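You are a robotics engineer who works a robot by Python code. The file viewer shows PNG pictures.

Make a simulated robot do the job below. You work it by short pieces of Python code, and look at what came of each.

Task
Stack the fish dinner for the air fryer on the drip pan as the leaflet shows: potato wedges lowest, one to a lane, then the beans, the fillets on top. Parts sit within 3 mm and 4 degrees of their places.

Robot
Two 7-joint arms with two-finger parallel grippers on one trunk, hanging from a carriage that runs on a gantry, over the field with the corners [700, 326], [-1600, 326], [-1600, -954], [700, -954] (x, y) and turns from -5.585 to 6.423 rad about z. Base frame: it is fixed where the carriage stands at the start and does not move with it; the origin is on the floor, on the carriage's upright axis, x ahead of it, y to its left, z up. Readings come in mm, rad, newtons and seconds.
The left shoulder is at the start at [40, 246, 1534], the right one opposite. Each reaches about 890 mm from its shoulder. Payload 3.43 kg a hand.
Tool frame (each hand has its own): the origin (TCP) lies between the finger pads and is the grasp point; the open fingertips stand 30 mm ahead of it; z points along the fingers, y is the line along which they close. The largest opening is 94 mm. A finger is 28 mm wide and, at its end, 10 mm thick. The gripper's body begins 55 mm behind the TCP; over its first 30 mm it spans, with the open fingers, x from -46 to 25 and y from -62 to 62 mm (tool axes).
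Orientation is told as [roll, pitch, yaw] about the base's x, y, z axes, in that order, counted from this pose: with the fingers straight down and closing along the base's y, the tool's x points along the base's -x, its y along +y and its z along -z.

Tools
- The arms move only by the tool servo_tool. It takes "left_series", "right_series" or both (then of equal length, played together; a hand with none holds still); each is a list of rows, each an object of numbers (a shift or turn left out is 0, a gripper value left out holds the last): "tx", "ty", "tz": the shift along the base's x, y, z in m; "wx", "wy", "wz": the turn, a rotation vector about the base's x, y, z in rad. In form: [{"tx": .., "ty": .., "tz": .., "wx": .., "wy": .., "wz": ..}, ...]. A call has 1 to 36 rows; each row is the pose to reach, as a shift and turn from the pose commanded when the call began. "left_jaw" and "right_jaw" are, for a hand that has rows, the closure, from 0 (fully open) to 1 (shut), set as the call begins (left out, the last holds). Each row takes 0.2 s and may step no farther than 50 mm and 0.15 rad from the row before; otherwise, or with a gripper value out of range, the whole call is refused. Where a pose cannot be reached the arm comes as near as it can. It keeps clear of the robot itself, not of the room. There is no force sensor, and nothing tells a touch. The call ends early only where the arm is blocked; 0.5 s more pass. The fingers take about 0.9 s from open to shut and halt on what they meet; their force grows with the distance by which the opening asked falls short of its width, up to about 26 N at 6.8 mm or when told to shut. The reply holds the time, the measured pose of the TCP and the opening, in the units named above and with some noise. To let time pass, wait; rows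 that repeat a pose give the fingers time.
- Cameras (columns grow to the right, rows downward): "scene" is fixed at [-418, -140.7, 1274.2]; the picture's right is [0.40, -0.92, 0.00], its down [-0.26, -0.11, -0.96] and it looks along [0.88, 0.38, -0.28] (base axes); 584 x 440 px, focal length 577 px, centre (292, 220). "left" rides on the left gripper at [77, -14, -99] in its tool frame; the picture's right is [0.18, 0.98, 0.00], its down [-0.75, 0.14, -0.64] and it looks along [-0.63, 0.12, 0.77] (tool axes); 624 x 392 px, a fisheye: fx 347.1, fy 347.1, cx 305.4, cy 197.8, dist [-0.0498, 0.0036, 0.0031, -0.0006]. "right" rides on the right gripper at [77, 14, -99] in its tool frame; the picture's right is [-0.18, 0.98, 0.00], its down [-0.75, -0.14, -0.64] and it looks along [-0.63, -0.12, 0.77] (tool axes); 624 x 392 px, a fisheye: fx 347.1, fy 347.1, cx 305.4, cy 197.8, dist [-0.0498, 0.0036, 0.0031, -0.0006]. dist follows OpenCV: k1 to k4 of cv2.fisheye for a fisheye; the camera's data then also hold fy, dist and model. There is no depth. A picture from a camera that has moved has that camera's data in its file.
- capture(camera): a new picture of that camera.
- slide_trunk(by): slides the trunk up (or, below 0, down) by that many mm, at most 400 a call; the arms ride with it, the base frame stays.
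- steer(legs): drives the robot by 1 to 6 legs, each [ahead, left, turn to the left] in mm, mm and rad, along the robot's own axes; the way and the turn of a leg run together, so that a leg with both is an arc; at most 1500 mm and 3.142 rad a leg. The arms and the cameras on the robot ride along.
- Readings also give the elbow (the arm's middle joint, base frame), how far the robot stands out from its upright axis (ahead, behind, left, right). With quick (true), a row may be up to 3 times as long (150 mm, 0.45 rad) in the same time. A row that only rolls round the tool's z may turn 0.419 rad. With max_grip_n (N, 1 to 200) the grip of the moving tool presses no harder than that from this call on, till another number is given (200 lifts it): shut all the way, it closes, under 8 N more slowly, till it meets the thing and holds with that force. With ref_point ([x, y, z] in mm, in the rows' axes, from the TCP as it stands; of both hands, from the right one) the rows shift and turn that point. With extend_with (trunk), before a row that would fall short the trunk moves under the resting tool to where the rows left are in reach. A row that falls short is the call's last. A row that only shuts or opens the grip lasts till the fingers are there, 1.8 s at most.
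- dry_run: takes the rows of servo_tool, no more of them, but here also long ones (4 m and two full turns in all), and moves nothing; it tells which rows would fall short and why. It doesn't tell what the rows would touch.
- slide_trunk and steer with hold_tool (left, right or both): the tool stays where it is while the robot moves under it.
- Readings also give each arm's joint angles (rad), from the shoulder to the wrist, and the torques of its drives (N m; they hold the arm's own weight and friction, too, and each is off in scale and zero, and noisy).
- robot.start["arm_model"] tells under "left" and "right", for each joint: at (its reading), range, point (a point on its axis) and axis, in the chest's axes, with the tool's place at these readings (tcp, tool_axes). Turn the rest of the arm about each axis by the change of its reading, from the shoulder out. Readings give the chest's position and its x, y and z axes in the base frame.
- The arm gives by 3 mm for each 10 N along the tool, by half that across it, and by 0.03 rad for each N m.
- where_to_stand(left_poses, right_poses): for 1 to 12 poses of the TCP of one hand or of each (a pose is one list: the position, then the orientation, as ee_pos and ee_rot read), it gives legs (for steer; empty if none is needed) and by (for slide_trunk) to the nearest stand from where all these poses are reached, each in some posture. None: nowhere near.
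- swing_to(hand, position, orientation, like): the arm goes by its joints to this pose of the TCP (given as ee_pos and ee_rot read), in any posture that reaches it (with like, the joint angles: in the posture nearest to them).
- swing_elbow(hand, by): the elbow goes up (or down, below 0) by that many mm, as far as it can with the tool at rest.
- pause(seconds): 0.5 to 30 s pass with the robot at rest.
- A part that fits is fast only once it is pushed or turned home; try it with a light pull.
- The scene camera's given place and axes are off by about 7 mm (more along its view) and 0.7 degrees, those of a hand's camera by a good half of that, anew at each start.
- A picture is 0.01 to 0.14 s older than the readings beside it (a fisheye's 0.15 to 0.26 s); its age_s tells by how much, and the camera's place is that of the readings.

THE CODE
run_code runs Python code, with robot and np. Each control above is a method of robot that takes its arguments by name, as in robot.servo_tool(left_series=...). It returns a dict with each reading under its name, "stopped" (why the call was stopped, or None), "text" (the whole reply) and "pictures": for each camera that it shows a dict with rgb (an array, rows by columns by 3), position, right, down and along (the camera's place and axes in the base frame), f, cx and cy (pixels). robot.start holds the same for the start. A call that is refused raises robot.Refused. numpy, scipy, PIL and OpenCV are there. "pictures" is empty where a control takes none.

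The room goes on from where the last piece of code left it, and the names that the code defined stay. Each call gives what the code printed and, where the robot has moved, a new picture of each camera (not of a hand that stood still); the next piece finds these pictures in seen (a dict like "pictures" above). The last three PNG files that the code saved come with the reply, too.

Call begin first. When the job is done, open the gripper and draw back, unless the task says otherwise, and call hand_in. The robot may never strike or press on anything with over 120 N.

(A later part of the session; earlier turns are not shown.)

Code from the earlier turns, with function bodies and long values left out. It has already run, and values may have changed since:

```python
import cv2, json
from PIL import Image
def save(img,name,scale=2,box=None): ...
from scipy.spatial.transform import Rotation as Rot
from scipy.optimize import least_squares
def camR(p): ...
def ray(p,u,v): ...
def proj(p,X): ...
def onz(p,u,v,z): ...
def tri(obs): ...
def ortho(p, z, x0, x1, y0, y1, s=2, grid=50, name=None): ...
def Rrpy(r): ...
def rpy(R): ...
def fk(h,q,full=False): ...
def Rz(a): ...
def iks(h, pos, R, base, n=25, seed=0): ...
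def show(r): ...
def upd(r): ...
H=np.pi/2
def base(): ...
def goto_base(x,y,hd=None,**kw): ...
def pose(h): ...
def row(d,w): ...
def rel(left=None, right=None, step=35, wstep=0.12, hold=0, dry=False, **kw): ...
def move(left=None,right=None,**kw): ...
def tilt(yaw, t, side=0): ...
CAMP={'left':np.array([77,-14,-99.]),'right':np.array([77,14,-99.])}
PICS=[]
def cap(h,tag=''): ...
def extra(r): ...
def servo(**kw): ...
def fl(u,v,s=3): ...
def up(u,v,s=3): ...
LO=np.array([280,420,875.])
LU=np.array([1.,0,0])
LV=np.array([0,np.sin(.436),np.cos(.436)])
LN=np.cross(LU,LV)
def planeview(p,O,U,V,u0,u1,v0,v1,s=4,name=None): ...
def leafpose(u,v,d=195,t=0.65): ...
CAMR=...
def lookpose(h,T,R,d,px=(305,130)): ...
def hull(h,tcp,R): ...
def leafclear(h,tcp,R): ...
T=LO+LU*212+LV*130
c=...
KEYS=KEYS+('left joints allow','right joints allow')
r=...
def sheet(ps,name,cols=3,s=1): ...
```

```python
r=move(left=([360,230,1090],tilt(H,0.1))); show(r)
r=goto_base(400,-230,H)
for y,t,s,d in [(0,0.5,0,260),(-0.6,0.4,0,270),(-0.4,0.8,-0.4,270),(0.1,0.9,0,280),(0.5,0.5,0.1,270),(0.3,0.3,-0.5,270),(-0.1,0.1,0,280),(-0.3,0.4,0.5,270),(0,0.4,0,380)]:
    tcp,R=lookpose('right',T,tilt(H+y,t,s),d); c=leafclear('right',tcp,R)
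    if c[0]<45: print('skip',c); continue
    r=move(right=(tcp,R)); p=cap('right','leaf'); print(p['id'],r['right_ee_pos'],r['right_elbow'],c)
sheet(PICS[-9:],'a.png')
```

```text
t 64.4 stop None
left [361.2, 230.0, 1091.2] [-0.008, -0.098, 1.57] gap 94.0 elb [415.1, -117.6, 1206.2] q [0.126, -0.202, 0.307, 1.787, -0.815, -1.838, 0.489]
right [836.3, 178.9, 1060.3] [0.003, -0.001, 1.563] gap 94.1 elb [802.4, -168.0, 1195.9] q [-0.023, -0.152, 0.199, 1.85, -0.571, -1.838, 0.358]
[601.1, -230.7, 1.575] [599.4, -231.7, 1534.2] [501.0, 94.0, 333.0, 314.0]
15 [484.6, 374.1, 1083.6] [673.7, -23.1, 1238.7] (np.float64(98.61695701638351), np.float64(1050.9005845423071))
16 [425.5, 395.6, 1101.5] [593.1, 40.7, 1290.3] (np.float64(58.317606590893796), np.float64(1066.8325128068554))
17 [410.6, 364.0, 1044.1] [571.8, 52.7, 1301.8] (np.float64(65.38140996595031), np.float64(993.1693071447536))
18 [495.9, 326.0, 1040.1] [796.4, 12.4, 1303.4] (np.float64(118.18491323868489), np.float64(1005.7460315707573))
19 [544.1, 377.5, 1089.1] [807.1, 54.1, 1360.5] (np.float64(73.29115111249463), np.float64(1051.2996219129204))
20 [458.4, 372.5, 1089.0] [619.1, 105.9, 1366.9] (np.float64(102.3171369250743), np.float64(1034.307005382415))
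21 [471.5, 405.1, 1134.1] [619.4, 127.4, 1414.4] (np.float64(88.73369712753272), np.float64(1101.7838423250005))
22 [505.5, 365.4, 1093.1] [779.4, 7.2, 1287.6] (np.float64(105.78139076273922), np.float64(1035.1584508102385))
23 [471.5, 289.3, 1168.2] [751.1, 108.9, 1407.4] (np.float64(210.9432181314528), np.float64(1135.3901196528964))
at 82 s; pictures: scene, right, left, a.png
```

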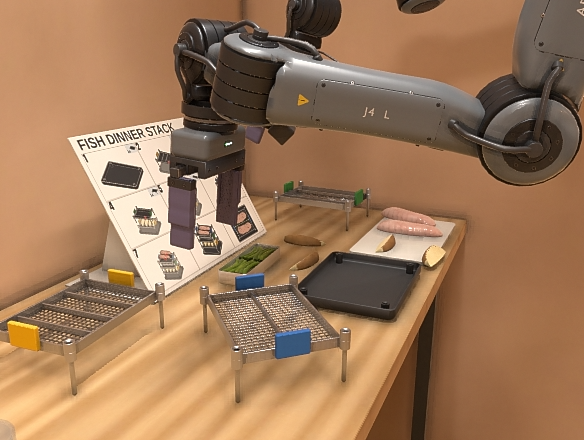

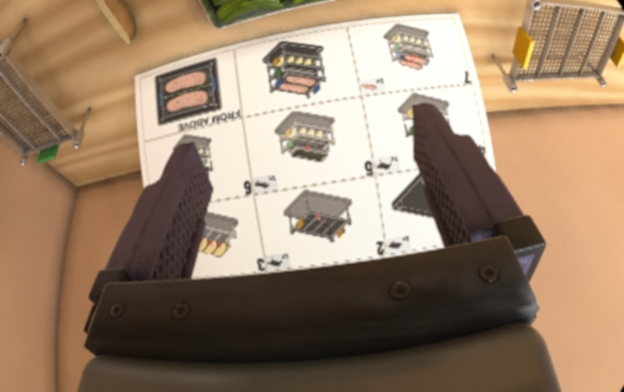

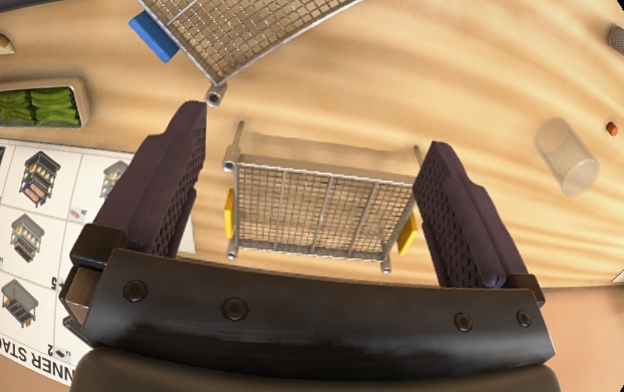

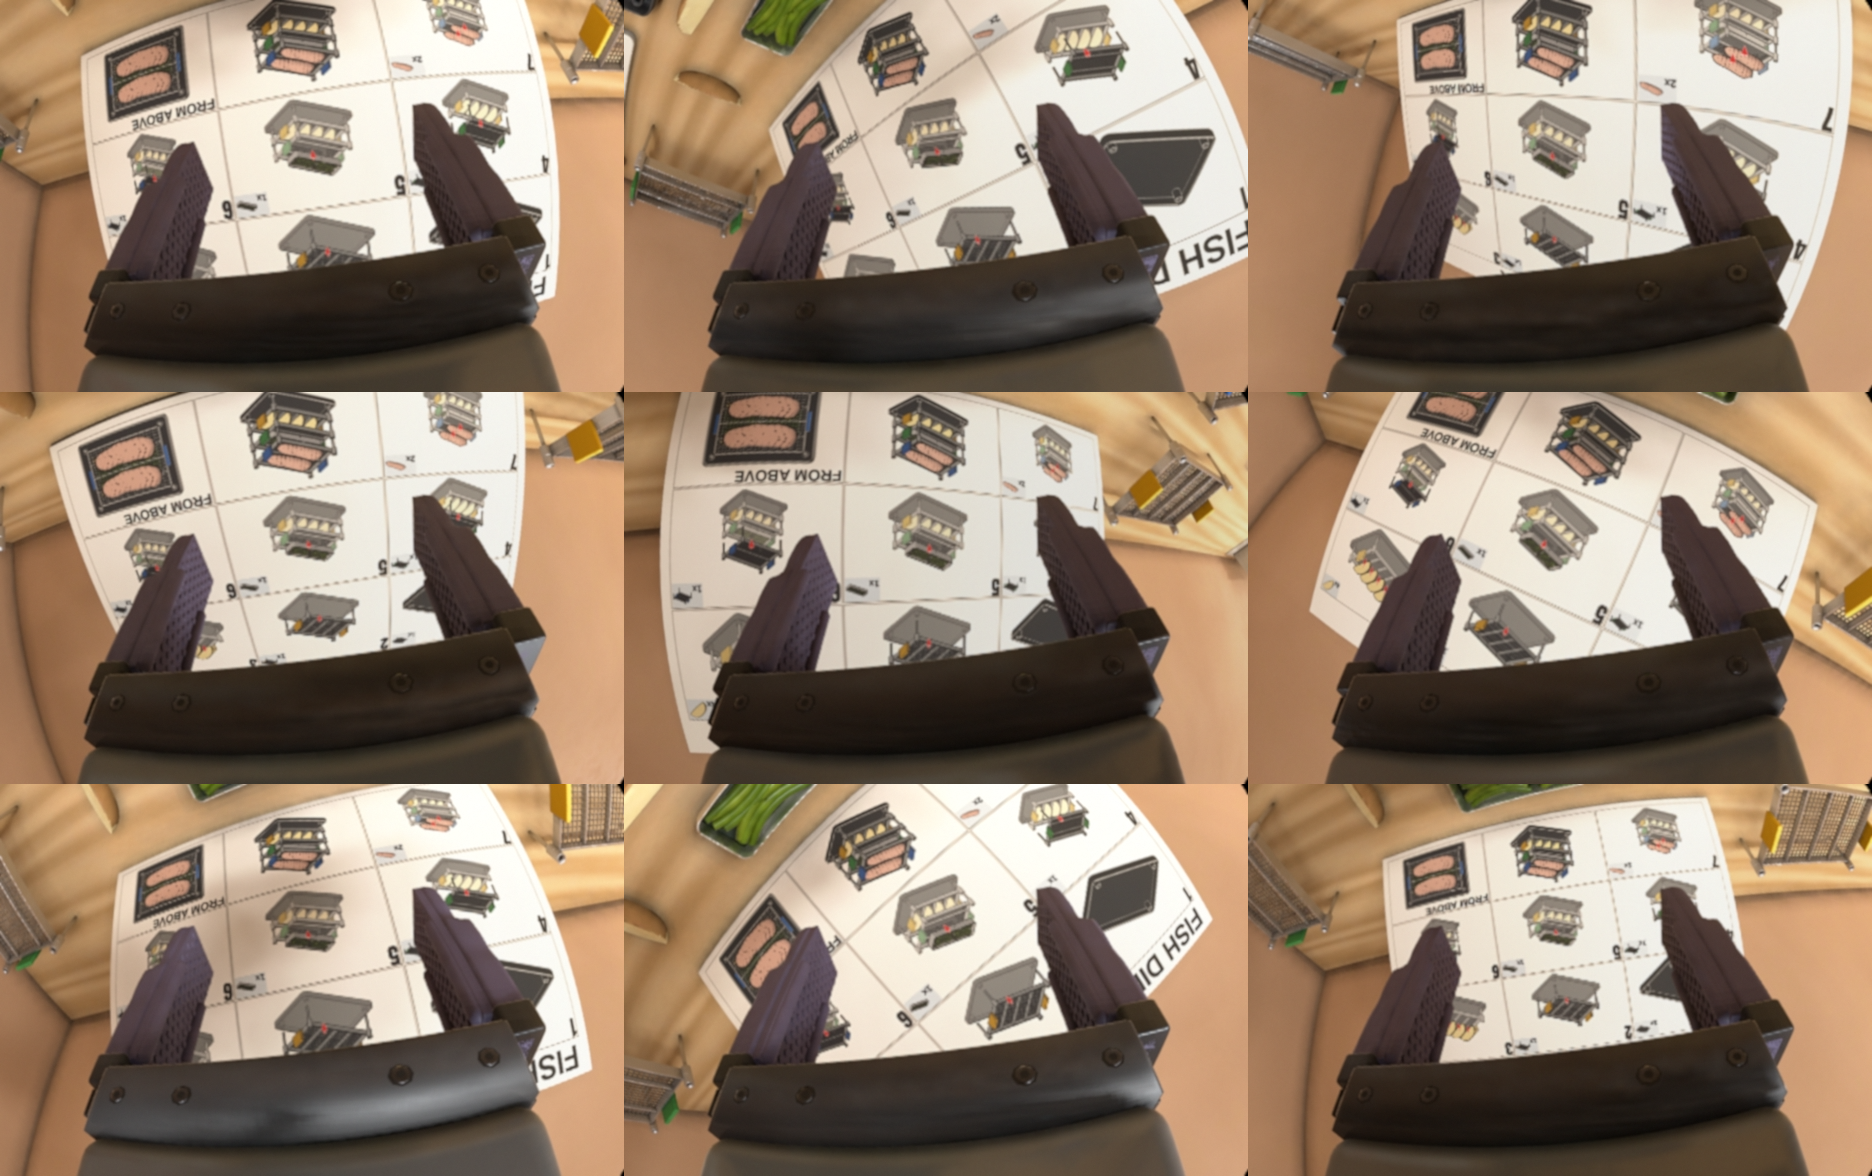

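```python
MASKP={'left':[[(178,96),(212,96),(211,170),(180,262),(55,320),(55,280),(72,220),(90,220),(143,130),(160,130)],[(428,136),(452,138),(470,170),(490,182),(528,268),(548,270),(562,360),(430,290),(408,185)],[(105,243),(300,272),(540,284),(565,360),(570,392),(60,392),(70,330)]],
'right':[[(175,140),(198,138),(218,188),(198,280),(85,310),(92,265),(100,265),(140,183),(158,175)],[(408,100),(436,98),(458,130),(476,132),(522,210),(536,212),(550,245),(535,290),(440,250),(410,160)],[(95,278),(300,264),(510,230),(545,315),(560,392),(75,392),(80,345)]]}
MASK={}
for h in MASKP:
    m=np.full((392,624),255,np.uint8)
    for pl in MASKP[h]: cv2.fillPoly(m,[np.array(pl,np.int32)],0)
    MASK[h]=cv2.erode(m,np.ones((5,5),np.uint8),borderValue=0)
CORR={'left':np.zeros(6),'right':np.zeros(6),'scene':np.zeros(6)}
def C(p,c=None):
    c=CORR[p['cam']] if c is None else c
    q=dict(p); R=camR(p); R2=R@Rot.from_rotvec(c[3:]).as_matrix()
    q['position']=p['position']+R@c[:3]; q['right'],q['down'],q['along']=R2.T
    return q
LPICS=[p for p in PICS if p['tag']=='leaf']
def rect(p,s=2):
    q=C(p); im=planeview(q,LO,LU,LV,0,430,0,300,s)
    q['rgb']=MASK[p['cam']]; m=planeview(q,LO,LU,LV,0,430,0,300,s)>250
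    g=cv2.cvtColor(im,cv2.COLOR_RGB2GRAY).astype(np.float32)
    return cv2.GaussianBlur(g,(0,0),2.0),m,im
def matchall(srch):
    RS=[rect(p) for p in LPICS]; obs=[]; feats=[]
    w=26
    for v in range(20,290,18):
      for u in range(20,420,18):
        c,r_=u*2,(300-v)*2
        if min(c,r_)<w+srch or c+w+srch>860 or r_+w+srch>600: continue
        vis=[i for i,(g,m,_) in enumerate(RS) if m[r_-w-4:r_+w+4,c-w-4:c+w+4].all()]
        if len(vis)<3: continue
        X=LO+LU*u+LV*v
        ref=min(vis,key=lambda i:np.linalg.norm(LPICS[i]['position']-X)/abs(LN@(LPICS[i]['position']-X)/np.linalg.norm(LPICS[i]['position']-X))*(1.3 if LPICS[i]['cam']=='right' else 1))
        t=RS[ref][0][r_-w:r_+w,c-w:c+w]
        gx,gy=np.gradient(t); ev=np.linalg.eigvalsh([[np.mean(gx*gx),np.mean(gx*gy)],[np.mean(gx*gy),np.mean(gy*gy)]])
        if ev[0]<8: continue
        o=[]
        for i in vis:
            res=cv2.matchTemplate(RS[i][0][r_-w-srch:r_+w+srch,c-w-srch:c+w+srch],t,cv2.TM_CCOEFF_NORMED)
            _,mx,_,(a,b)=cv2.minMaxLoc(res)
            if mx<0.93 or a in(0,2*srch) or b in(0,2*srch): continue
            A_=np.array([[x*x,x*y,y*y,x,y,1] for y in(-1,0,1) for x in(-1,0,1)]); k=np.linalg.lstsq(A_,res[b-1:b+2,a-1:a+2].ravel(),rcond=None)[0]
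            da,db=np.linalg.solve([[2*k[0],k[1]],[k[1],2*k[2]]],[-k[3],-k[4]])
            Xi=X+LU*(a+da-srch)/2-LV*(b+db-srch)/2
            o.append((i,len(feats),*proj(C(LPICS[i]),Xi)))
        if len(o)>=3: obs+=o; feats.append([u,v])
    return np.array(obs),np.array(feats,float)
obs,feats=matchall(14); print(len(obs),len(feats))
from scipy.sparse import lil_matrix
def ba(obs,feats,sp=0.05,sr=1e-4,intr=False):
    n=len(LPICS); nf=len(feats); oi=obs[:,0].astype(int); of=obs[:,1].astype(int)
    def un(x): return {'left':x[:6],'right':x[6:12]},x[12:15],x[15:15+6*n].reshape(n,6),x[15+6*n:].reshape(nf,2)
    def f(x):
        cc,pl,dp,F=un(x); X=LO+F[:,:1]*LU+F[:,1:]*LV+((pl[0]+pl[1]*(F[:,0]-212)/100+pl[2]*(F[:,1]-140)/100)[:,None])*LN
        res=np.zeros((len(obs),2))
        for i,p in enumerate(LPICS):
            k=oi==i; res[k]=proj(C(p,cc[p['cam']]+dp[i]*[1,1,1,1e-3,1e-3,1e-3]),X[of[k]])-obs[k,2:]
        return np.r_[res.ravel()/0.2,(dp[:,:3]/sp).ravel(),(dp[:,3:]*1e-3/sr).ravel()]
    x0=np.r_[CORR['left'],CORR['right'],np.zeros(3+6*n),feats.ravel()]
    Jp=lil_matrix((2*len(obs)+6*n,len(x0)),dtype=int)
    for k in range(len(obs)):
        Jp[2*k:2*k+2,:15]=1; Jp[2*k:2*k+2,15+6*oi[k]:21+6*oi[k]]=1; Jp[2*k:2*k+2,15+6*n+2*of[k]:17+6*n+2*of[k]]=1
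    Jp[2*len(obs):,15:15+6*n]=1
    from scipy.optimize._numdiff import approx_derivative,group_columns
    grp=group_columns(Jp); x=x0
    for it in range(7):
        r0=f(x); J=approx_derivative(f,x,method='2-point',sparsity=(Jp,grp),abs_step=1e-5).toarray()
        wt=np.ones(len(r0)); 
        if it>1: wt[:2*len(obs)]=1/np.sqrt(1+(r0[:2*len(obs)]/2)**2)
        Jw=J*wt[:,None]; x=x-np.linalg.solve(Jw.T@Jw+1e-9*np.eye(len(x)),Jw.T@(r0*wt))
    r0=f(x); print('rms px',np.sqrt(np.mean((r0[:2*len(obs)]*.2)**2)),'sd',np.sqrt(np.diag(np.linalg.inv(Jw.T@Jw)))[:12])
    return un(x)
cc,pl,dp,F=ba(obs,feats); print(cc,pl)
cc,pl,dp,F=ba(obs,feats,0.7,1e-3); print(cc,pl); print(dp)
```

```text
928 128
rms px 1.3559601791030529 sd [0.1   0.108 0.098 0.    0.    0.    0.18  0.167 0.13  0.001 0.001 0.   ]
{'left': array([-4.897, -1.999,  2.123, -0.006, -0.002, -0.002]), 'right': array([ 0.105, -2.208, -1.926,  0.003,  0.003, -0.002])} [ 0.526  0.08  -7.898]
rms px 0.7783026194472145 sd [0.506 0.532 0.802 0.001 0.001 0.001 0.563 0.58  0.859 0.001 0.001 0.001]
{'left': array([-4.999,  0.325,  4.773, -0.002, -0.003,  0.002]), 'right': array([ 0.541,  1.734, -0.325,  0.011,  0.003,  0.003])} [ 0.854 -0.034 -8.919]
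[[ 0.189  1.627  0.184 -0.987 -0.451 -0.493]
 [ 0.222  1.641  0.01   0.691 -0.713  4.219]
 [-0.786 -0.18   0.166  2.664  0.089 -6.656]
 [-1.278  1.308  0.631 -0.155  1.097  0.938]
 [ 1.229 -0.722  1.613 -0.009  0.175  0.318]
 [-0.283  0.12   0.364 -0.563 -0.15   0.14 ]
 [-0.411 -1.513 -0.267  1.276 -1.263 -0.741]
 [-0.06  -0.082 -0.912 -0.848 -2.68   1.026]
 [-0.942 -1.302 -0.983  0.751  1.661  0.151]
 [-0.918  0.257  1.247 -1.503 -0.042 -0.064]
 [ 0.847  0.368 -1.656 -0.59  -0.163  0.139]
 [ 0.568  0.217 -0.602  0.666  1.964  0.359]
 [ 0.604 -0.709 -0.286 -1.582 -1.859  3.112]
 [ 1.714 -1.094 -0.82   1.409  3.612  4.899]
 [-0.695  0.063  1.312 -1.221 -1.278 -7.347]
 [-0.966 -0.064  1.162 -0.297 -1.018 -1.118]
 [-0.612 -0.62   0.002 -2.011  1.583 -4.108]
 [-0.621  0.326  0.137  3.802 -3.073  4.417]
 [-0.193 -0.197 -0.272 -0.201  0.498 -0.898]
 [ 0.236 -0.538 -0.428 -0.409  0.629  1.449]
 [ 2.122  1.1    0.522 -0.776  1.715  2.115]
 [-0.133 -0.705 -1.212  0.289  0.228 -2.234]
 [ 0.339 -0.483  1.031  0.226 -0.493  1.328]
 [-0.171  1.181 -0.942 -0.622 -0.069 -0.952]]
at 82 s; pictures: none, as the robot has not moved
```

```python
def updplane(pl):
    global LO,LU,LV,LN
    c=LO+LU*212+LV*140+LN*pl[0]
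    LU=LU+LN*pl[1]/100; LU/=np.linalg.norm(LU); LV=LV+LN*pl[2]/100; LV-=LU*(LV@LU); LV/=np.linalg.norm(LV); LN=np.cross(LU,LV)
    LO=c-LU*212-LV*140
for it in range(2):
    updplane(pl); CORR.update(cc)
    obs,feats=matchall(10); print(len(obs),len(feats))
    cc,pl,dp,F=ba(obs,feats,0.7,1e-3); print(cc,pl)
print(dp)
cc2,pl2,dp2,F2=ba(obs,feats); print(cc2,pl2)
print(LO,LU,LV)
```

```text
1460 126
rms px 0.094576398411386 sd [0.477 0.506 0.788 0.001 0.001 0.001 0.501 0.526 0.842 0.001 0.001 0.001]
{'left': array([-4.972,  0.211,  5.052, -0.002, -0.006,  0.003]), 'right': array([ 0.197,  1.265, -0.475,  0.009,  0.003,  0.003])} [-0.382  0.237 -0.119]
1443 125
rms px 0.09450887595431548 sd [0.479 0.506 0.788 0.001 0.001 0.001 0.502 0.526 0.842 0.001 0.001 0.001]
{'left': array([-4.975,  0.22 ,  4.987, -0.002, -0.006,  0.003]), 'right': array([ 0.203,  1.249, -0.56 ,  0.009,  0.003,  0.003])} [ 0.017 -0.007  0.001]
[[ 0.194  1.648  0.23  -1.049 -0.034 -0.604]
 [-0.173  1.531 -0.015  1.191  0.055  4.882]
 [-0.885 -0.272  0.247  2.707 -0.242 -7.001]
 [-1.446  1.287  0.701  0.059  1.37   0.509]
 [ 1.513 -0.637  1.457  0.705 -1.651 -0.843]
 [-0.28   0.069  0.309 -0.692  0.136 -0.224]
 [-0.533 -1.541 -0.257  1.144 -0.84  -0.778]
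 [-0.081 -0.074 -1.072 -0.403 -2.838  1.859]
 [-1.305 -0.769 -1.166  2.218  2.699  1.113]
 [-0.851  0.205  1.181 -1.506  0.284 -1.182]
 [ 0.926  0.501 -1.507 -0.586  0.367 -0.19 ]
 [ 0.375  0.523 -0.494  0.395  2.597  0.606]
 [ 0.662 -1.124 -0.123 -3.68  -2.391  4.714]
 [ 2.323 -1.544 -0.755  0.714  1.839  4.562]
 [-0.438  0.197  1.263 -1.217 -1.351 -7.423]
 [-0.863 -0.021  1.47  -0.205 -2.333 -0.226]
 [-1.822 -1.436 -0.35  -4.712  6.821 -3.81 ]
 [ 0.004  1.321  0.55   8.565 -5.275  4.147]
 [-0.199 -0.394 -0.137 -0.565 -0.222 -0.342]
 [-0.044 -0.616 -0.28  -0.242  0.433  1.523]
 [ 1.231  1.219  0.14  -0.785  3.848  5.862]
 [ 1.142 -0.514 -0.77  -1.408 -0.362 -7.58 ]
 [ 0.68  -0.534  0.21   0.121 -2.296  0.222]
 [-0.128  0.975 -0.833 -0.77  -0.614  0.204]]
rms px 1.0162796642587069 sd [0.084 0.088 0.085 0.    0.    0.    0.115 0.113 0.101 0.    0.    0.   ]
{'left': array([-5.078, -0.944,  3.74 , -0.003, -0.005,  0.   ]), 'right': array([-0.184, -1.3  , -2.343,  0.003,  0.003,  0.   ])} [ 0.177 -0.168  0.272]
[280.004 408.741 880.786] [ 1.    -0.002  0.001] [-0.     0.502  0.865]
at 82 s; pictures: none, as the robot has not moved
```

```python
CORR.update(cc)
cc3,pl3,dp3,F3=ba(obs,feats,3,1e-2)
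TRUE=[C(p,cc3[p['cam']]+dp3[i]*[1,1,1,1e-3,1e-3,1e-3]) for i,p in enumerate(LPICS)]
def given(p,mode):
    if mode=='pic': R=camR(p)@CAMR[p['cam']].T; return p['position']-R@CAMP[p['cam']],R
    return p['tcp'],p['Rt']
for mode in('pic','ee'):
    def f(x,pr=False):
        out=[]; Rw=Rot.from_rotvec(x[15:18]).as_matrix(); c0=np.array([490,400,1050.])
        for p,q in zip(LPICS,TRUE):
            h=p['cam']; e=x[:6] if h=='left' else x[6:12]
            Rc=Rw@camR(q); pc=c0+(1+x[18])*Rw@(q['position']-c0)+x[12:15]
            Rt=Rc@(CAMR[h]@Rot.from_rotvec(e[3:]).as_matrix()).T; t=pc-Rt@(CAMP[h]+e[:3])
            t0,R0_=given(p,mode)
            d=np.r_[t-t0,1000*Rot.from_matrix(R0_.T@Rt).as_rotvec()]
            if pr: print(p['id'],h[0],d.round(1))
            out.append(d*[1,1,1,.3,.3,.3])
        return np.ravel(out)
    s=least_squares(f,np.zeros(19),x_scale=[1,1,1,1e-3,1e-3,1e-3]*3+[1e-3]); print(mode,s.x,f(s.x).reshape(-1,6).std(0)/[1,1,1,.3,.3,.3]); f(s.x,True)
```

```text
rms px 0.07426802726449258 sd [1.948 2.111 3.325 0.005 0.006 0.005 2.047 2.19  3.548 0.006 0.006 0.006]
pic [-3.765 -4.378  4.301 -0.003 -0.005  0.003  0.053 -0.154 -0.616  0.008  0.004  0.003 -0.254 -0.322  0.54   0.001 -0.    -0.    -0.   ] [0.846 0.825 0.887 4.353 4.307 3.212]
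0 l [-0.5  0.8  1.4  0.8 -1.8 -0.2]
1 l [-0.1  0.5  1.4 -3.4  3.5  3.7]
2 l [ 0.8  0.4 -0.3  6.2  5.  -4.9]
3 l [ 1.   1.2  1.4 -1.3  1.6 -0.4]
4 l [-1.5  1.1 -1.1  2.3  0.3  0.6]
5 l [ 0.2  0.3 -0.1 -0.1 -2.5 -0.2]
6 l [ 0.8 -0.6 -1.4  2.   1.3  0.2]
7 l [ 0.6 -0.5  0.5  2.3 -0.8  3.7]
8 l [ 1.5 -0.6 -1.2 -2.9  3.2 -1.2]
9 l [ 0.7  1.   0.4  0.4 -2.3 -0.8]
10 l [-1.5 -0.8  0.8 -0.1 -1.6  0.3]
11 l [ 0.1 -0.1  0.8 -2.6  1.4 -1.7]
12 l [-0.2 -1.1 -0.6 -1.3 -7.4  5.3]
13 l [-0.6 -1.6 -1.3 -9.5  6.  -0.2]
14 l [-0.   0.7 -1.   7.3 -5.9 -4.2]
15 r [ 1.1  1.4 -0.6  3.3  1.1  2. ]
16 r [ 0.5 -1.6 -0.8 -4.6 -6.9 -8. ]
17 r [ 0.5  0.7  0.7  0.8 12.5  6.7]
18 r [ 0.1 -0.2 -0.3  1.4 -0.2  0.3]
19 r [-0.  -0.4 -0.5 -0.6 -0.3  0.7]
20 r [ -1.5  -0.3   0.8 -11.6  -6.1   0.3]
21 r [-1.5 -0.3  0.1  7.  -0.8 -5.1]
22 r [-0.4  0.4 -0.2  2.6  2.   1.9]
23 r [-0.  -0.4  1.   1.8 -1.4  1.2]
ee [-2.218 -4.098  3.635 -0.005 -0.005  0.001  0.928  0.909 -2.045  0.006  0.003  0.002 -0.046 -0.925  0.347  0.002  0.    -0.001  0.004] [0.747 0.823 0.853 4.607 4.076 3.793]
0 l [-0.6  0.5  1.9  1.1 -1.5 -1.5]
1 l [-0.2  1.5  0.4 -2.7  3.4  3.7]
2 l [ 0.1 -0.3 -0.9  6.1  3.9 -7.2]
3 l [-1.1  1.8  1.1  0.4  2.3 -0.5]
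4 l [-0.2  0.4  0.2  0.8 -0.3  0.3]
5 l [ 0.6  0.7  0.8  1.4 -1.7  2. ]
6 l [ 0.1 -0.7 -0.7  1.4 -1.3  1.8]
7 l [ 1.7 -1.3 -0.1  2.5  1.4  3.3]
8 l [ 1.   0.4 -0.7 -4.5  4.  -3.5]
9 l [ 0.7 -0.9  0.5  2.5 -1.7  0.3]
10 l [-0.  -0.9  0.4 -1.3 -1.9 -0.8]
11 l [-0.5  0.1 -0.5 -0.2  0.2  0.5]
12 l [-0.8 -0.6 -1.2 -2.5 -5.3  6.9]
13 l [  0.5  -1.4  -1.2 -11.6   4.8   0. ]
14 l [-0.3  0.7  0.1  6.5 -6.5 -5.3]
15 r [ 0.   0.3 -0.1  3.9  1.   1.6]
16 r [ 0.3 -0.8 -0.6 -6.9 -5.6 -8.9]
17 r [-0.5  1.1 -0.5 -1.5 12.6  8.3]
18 r [-0.7 -0.   0.2  1.9 -0.4  0.1]
19 r [-0.  -0.5 -0.6  0.9  0.4  0.1]
20 r [-1.5 -0.7  1.9 -8.9 -7.1  2.4]
21 r [ 1.5 -0.4  0.8  9.2 -0.1 -3.5]
22 r [-0.4  0.5 -0.6  2.4  0.5  1.1]
23 r [ 0.4  0.4 -0.7 -1.2 -1.4 -1.1]
at 82 s; pictures: none, as the robot has not moved
```

```python
def setcorr(h,e):
    # e: offset in tool axes + rotation in camera axes
    CORR[h]=np.r_[CAMR[h].T@np.array(e[:3]),e[3:]]
setcorr('left',[-3.5,-4.3,4.1,-0.0032,-0.005,0.0028]); setcorr('right',[0.2,0.1,-0.9,0.008,0.0038,0.0028]); print(CORR,cc)
r=move(right=([495,60,1040],tilt(H,-0.1)),left=([135,330,1030],tilt(H,-0.1))); show(r)
pa=cap('left','yel'); pb=cap('right','pan')
save(pa,'a.png',3); save(pb,'b.png',3)
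```

```text
{'left': array([-4.866, -0.589,  4.85 , -0.003, -0.005,  0.003]), 'right': array([ 0.063,  0.413, -0.828,  0.008,  0.004,  0.003]), 'scene': array([0., 0., 0., 0., 0., 0.])} {'left': array([-4.975,  0.22 ,  4.987, -0.002, -0.006,  0.003]), 'right': array([ 0.203,  1.249, -0.56 ,  0.009,  0.003,  0.003])}
t 84.8 stop None
left [137.3, 327.7, 1030.4] [0.0, 0.098, 1.574] gap 94.0 elb [141.8, -1.3, 1249.7] q [0.501, 0.026, 0.164, 1.065, -0.67, -1.684, 0.518]
right [494.6, 60.2, 1038.7] [-0.002, 0.102, 1.577] gap 94.1 elb [768.0, 90.1, 1386.5] q [1.11, 0.454, -1.82, 1.892, -1.281, -0.435, 2.981]
[399.0, -231.7, 1.571] [400.7, -228.9, 1533.9] [633.0, 94.0, 356.0, 436.0]
at 85 s; pictures: scene, right, left, a.png, b.png
```

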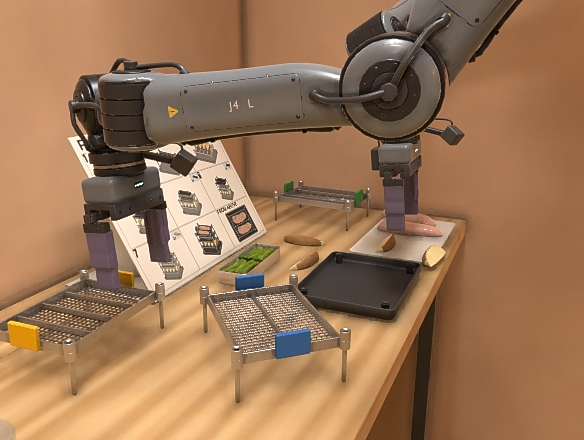

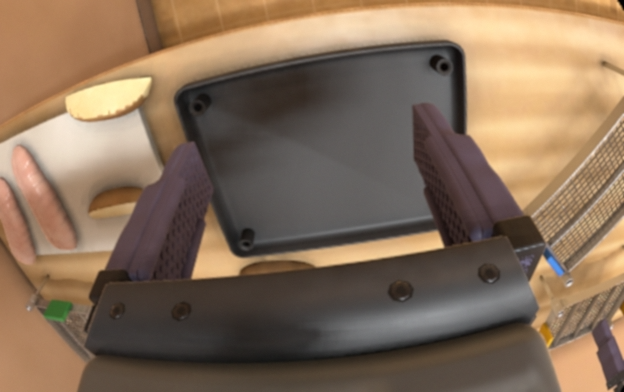

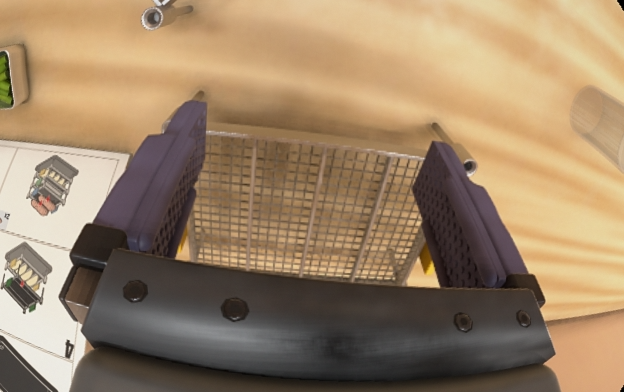

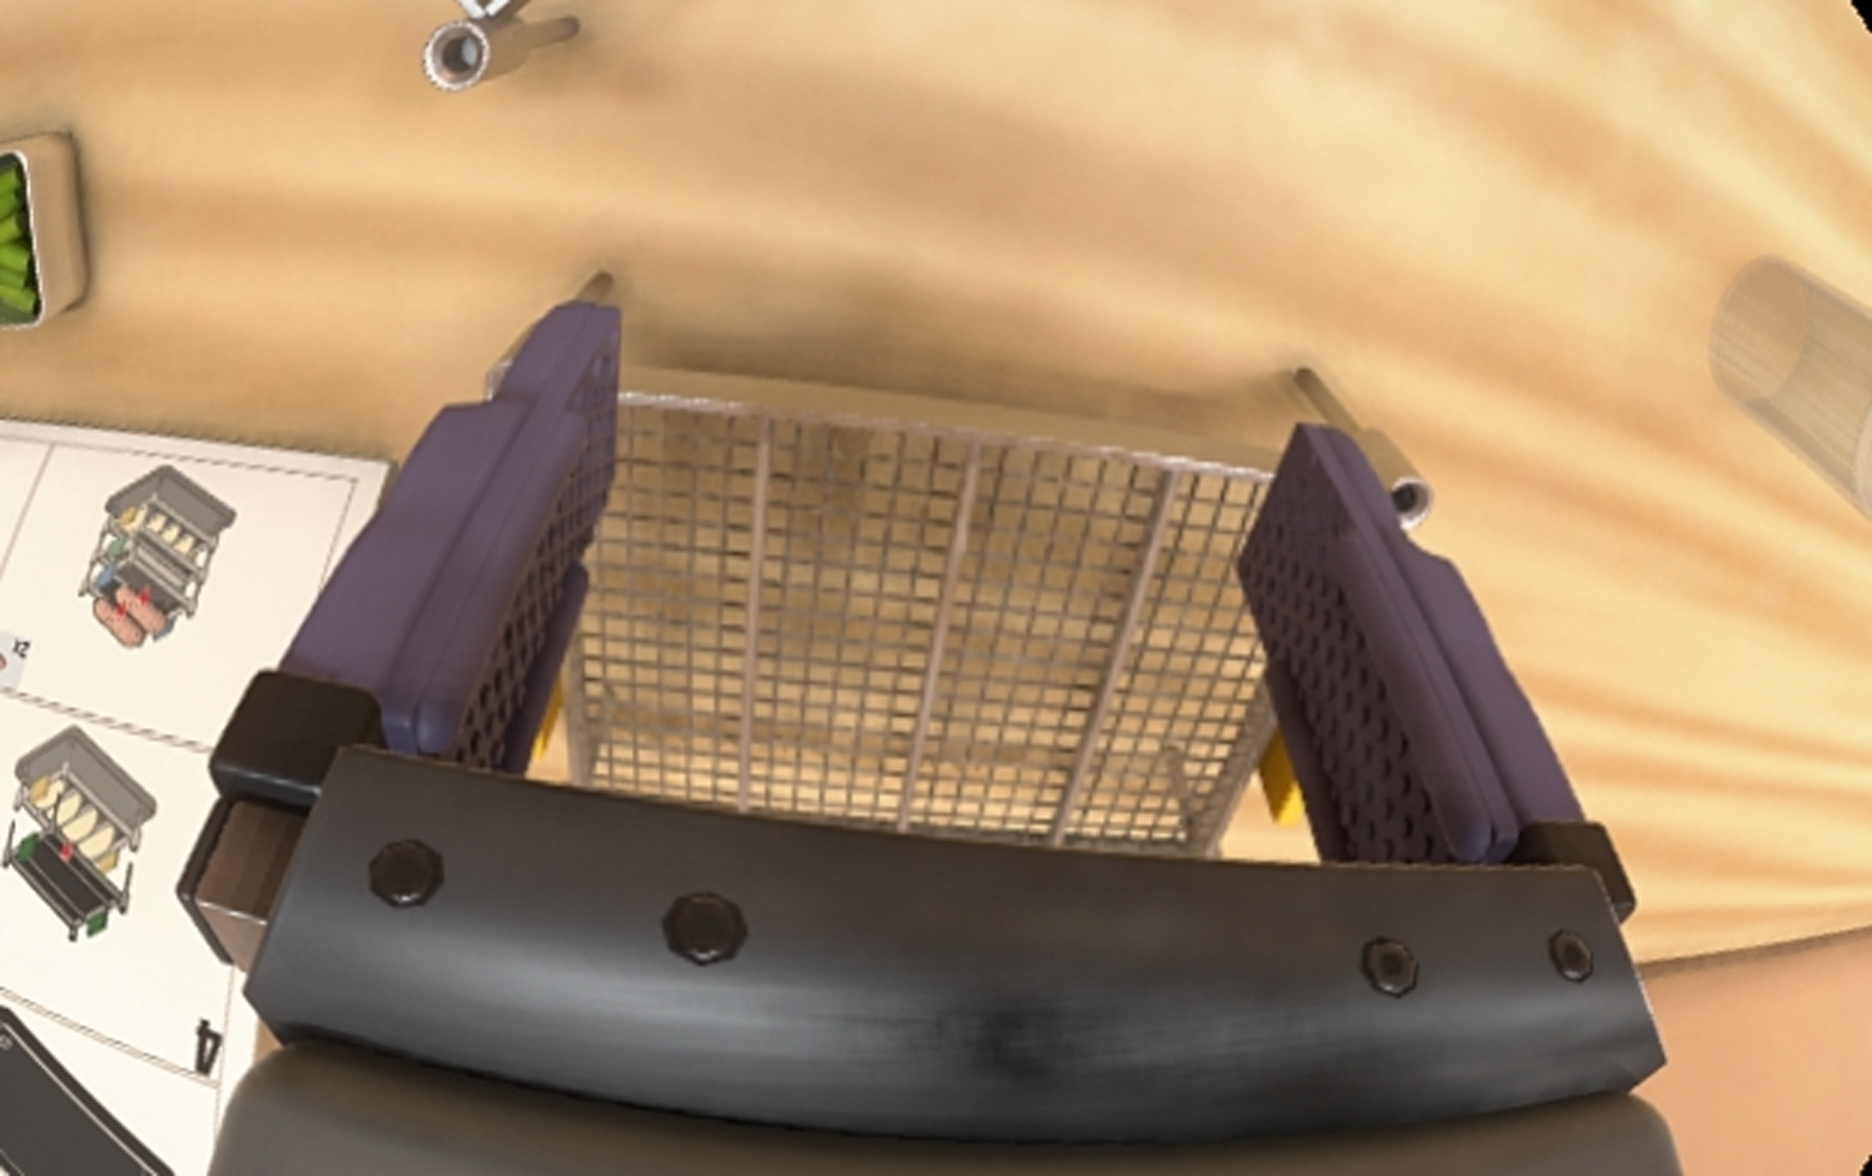

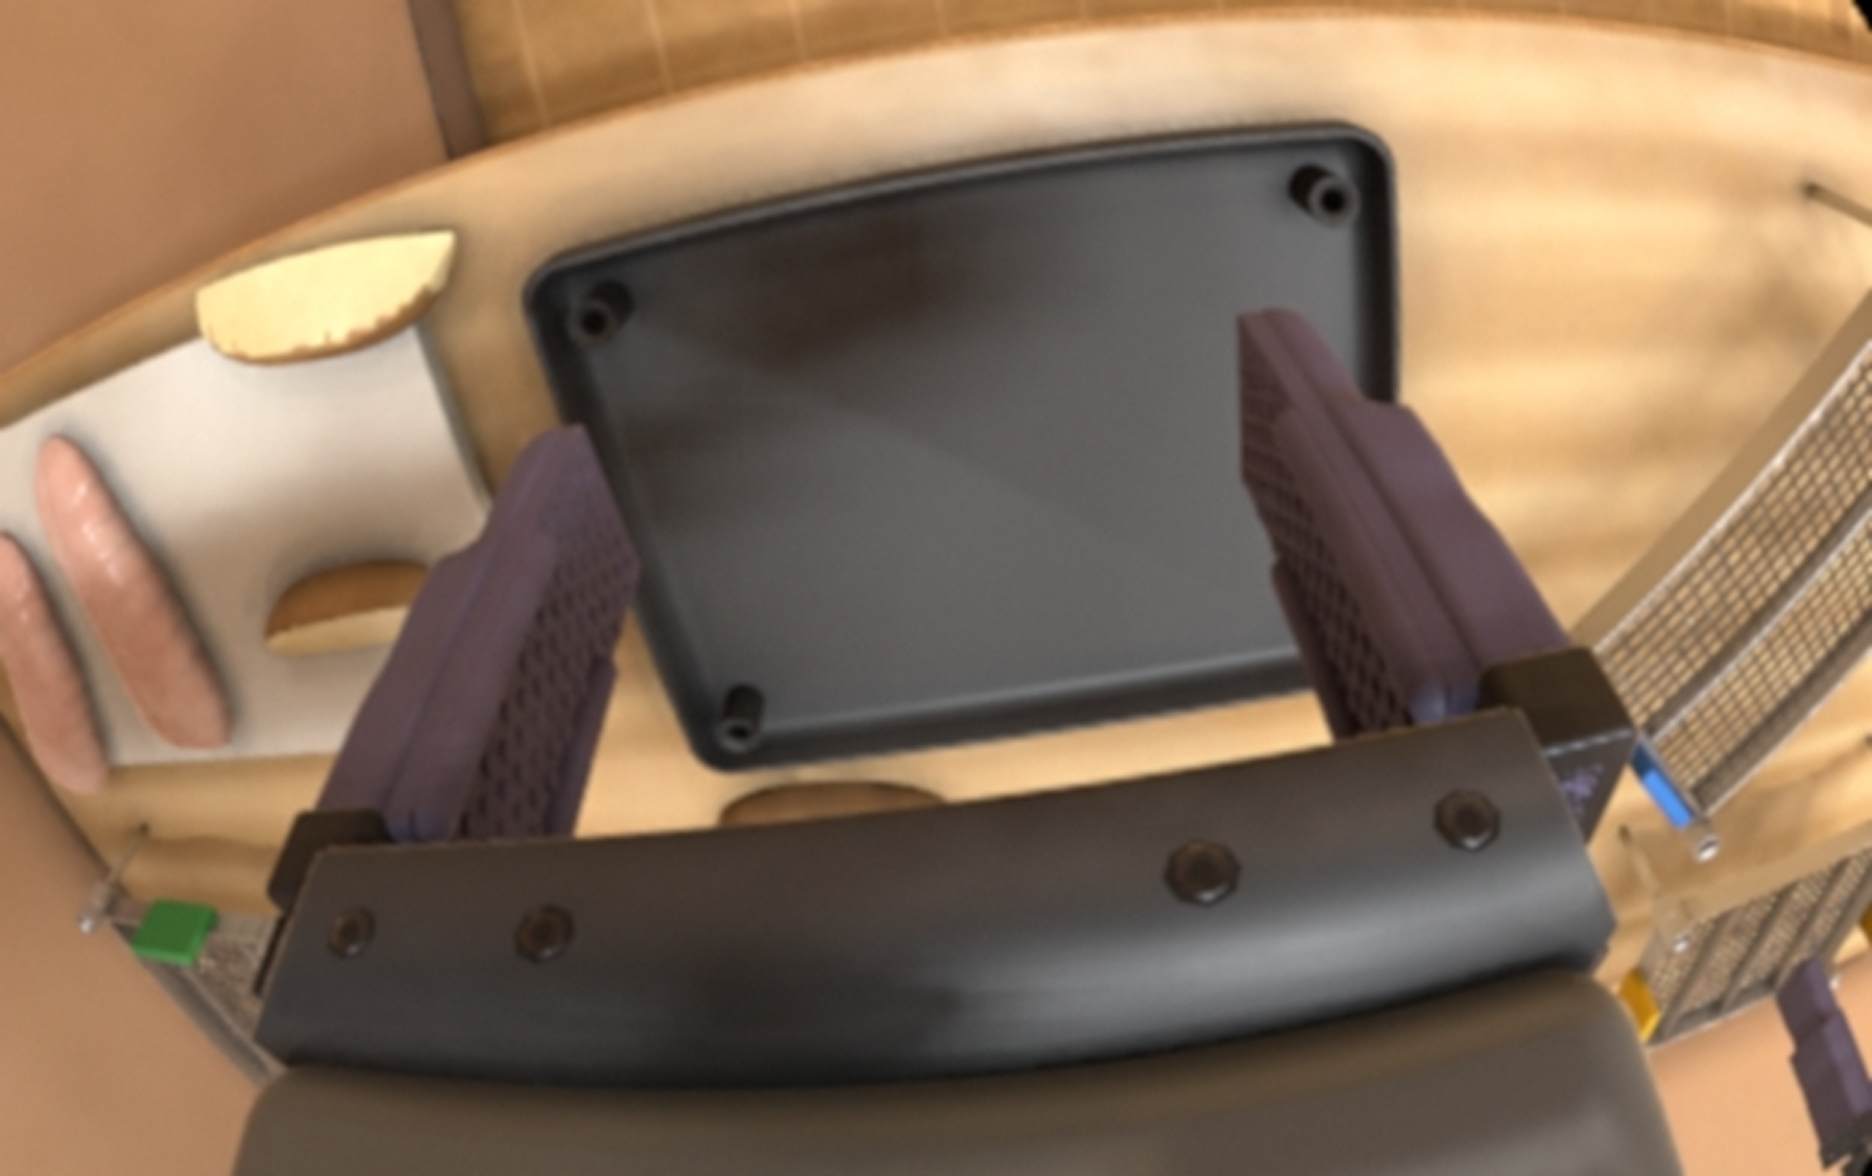

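```python
YP=[pa];PP=[pb]
for l,rr in [(([135,370,1110],tilt(H,-0.15)),([490,100,1120],tilt(H,-0.2))),(([215,345,1040],tilt(H,-0.1)),([590,90,1020],tilt(H,-0.2))),(([60,345,1040],tilt(H,-0.1)),([400,90,1020],tilt(H,-0.2))),(([190,350,1030],tilt(H+0.9,0.1)),([490,80,1080],tilt(H,-0.1)))]:
    r=move(left=l,right=rr); YP.append(cap('left','yel')); PP.append(cap('right','pan'))
show(r)
sheet(YP[1:],'a.png',2,1.5); sheet(PP[1:],'b.png',2,1.5)
```

```text
t 91.3 stop None
left [190.1, 349.0, 1031.1] [-0.004, -0.107, 2.477] gap 94.0 elb [148.9, -22.2, 1235.5] q [0.426, 0.031, -0.159, 1.19, -0.126, -1.546, 1.166]
right [490.4, 79.4, 1078.9] [0.01, 0.101, 1.572] gap 94.1 elb [773.0, 89.3, 1381.6] q [1.075, 0.471, -1.63, 1.922, -1.456, -0.412, 3.007]
[399.0, -231.7, 1.571] [400.9, -229.8, 1533.8] [637.0, 94.0, 310.0, 434.0]
at 91 s; pictures: scene, right, left, a.png, b.png
```

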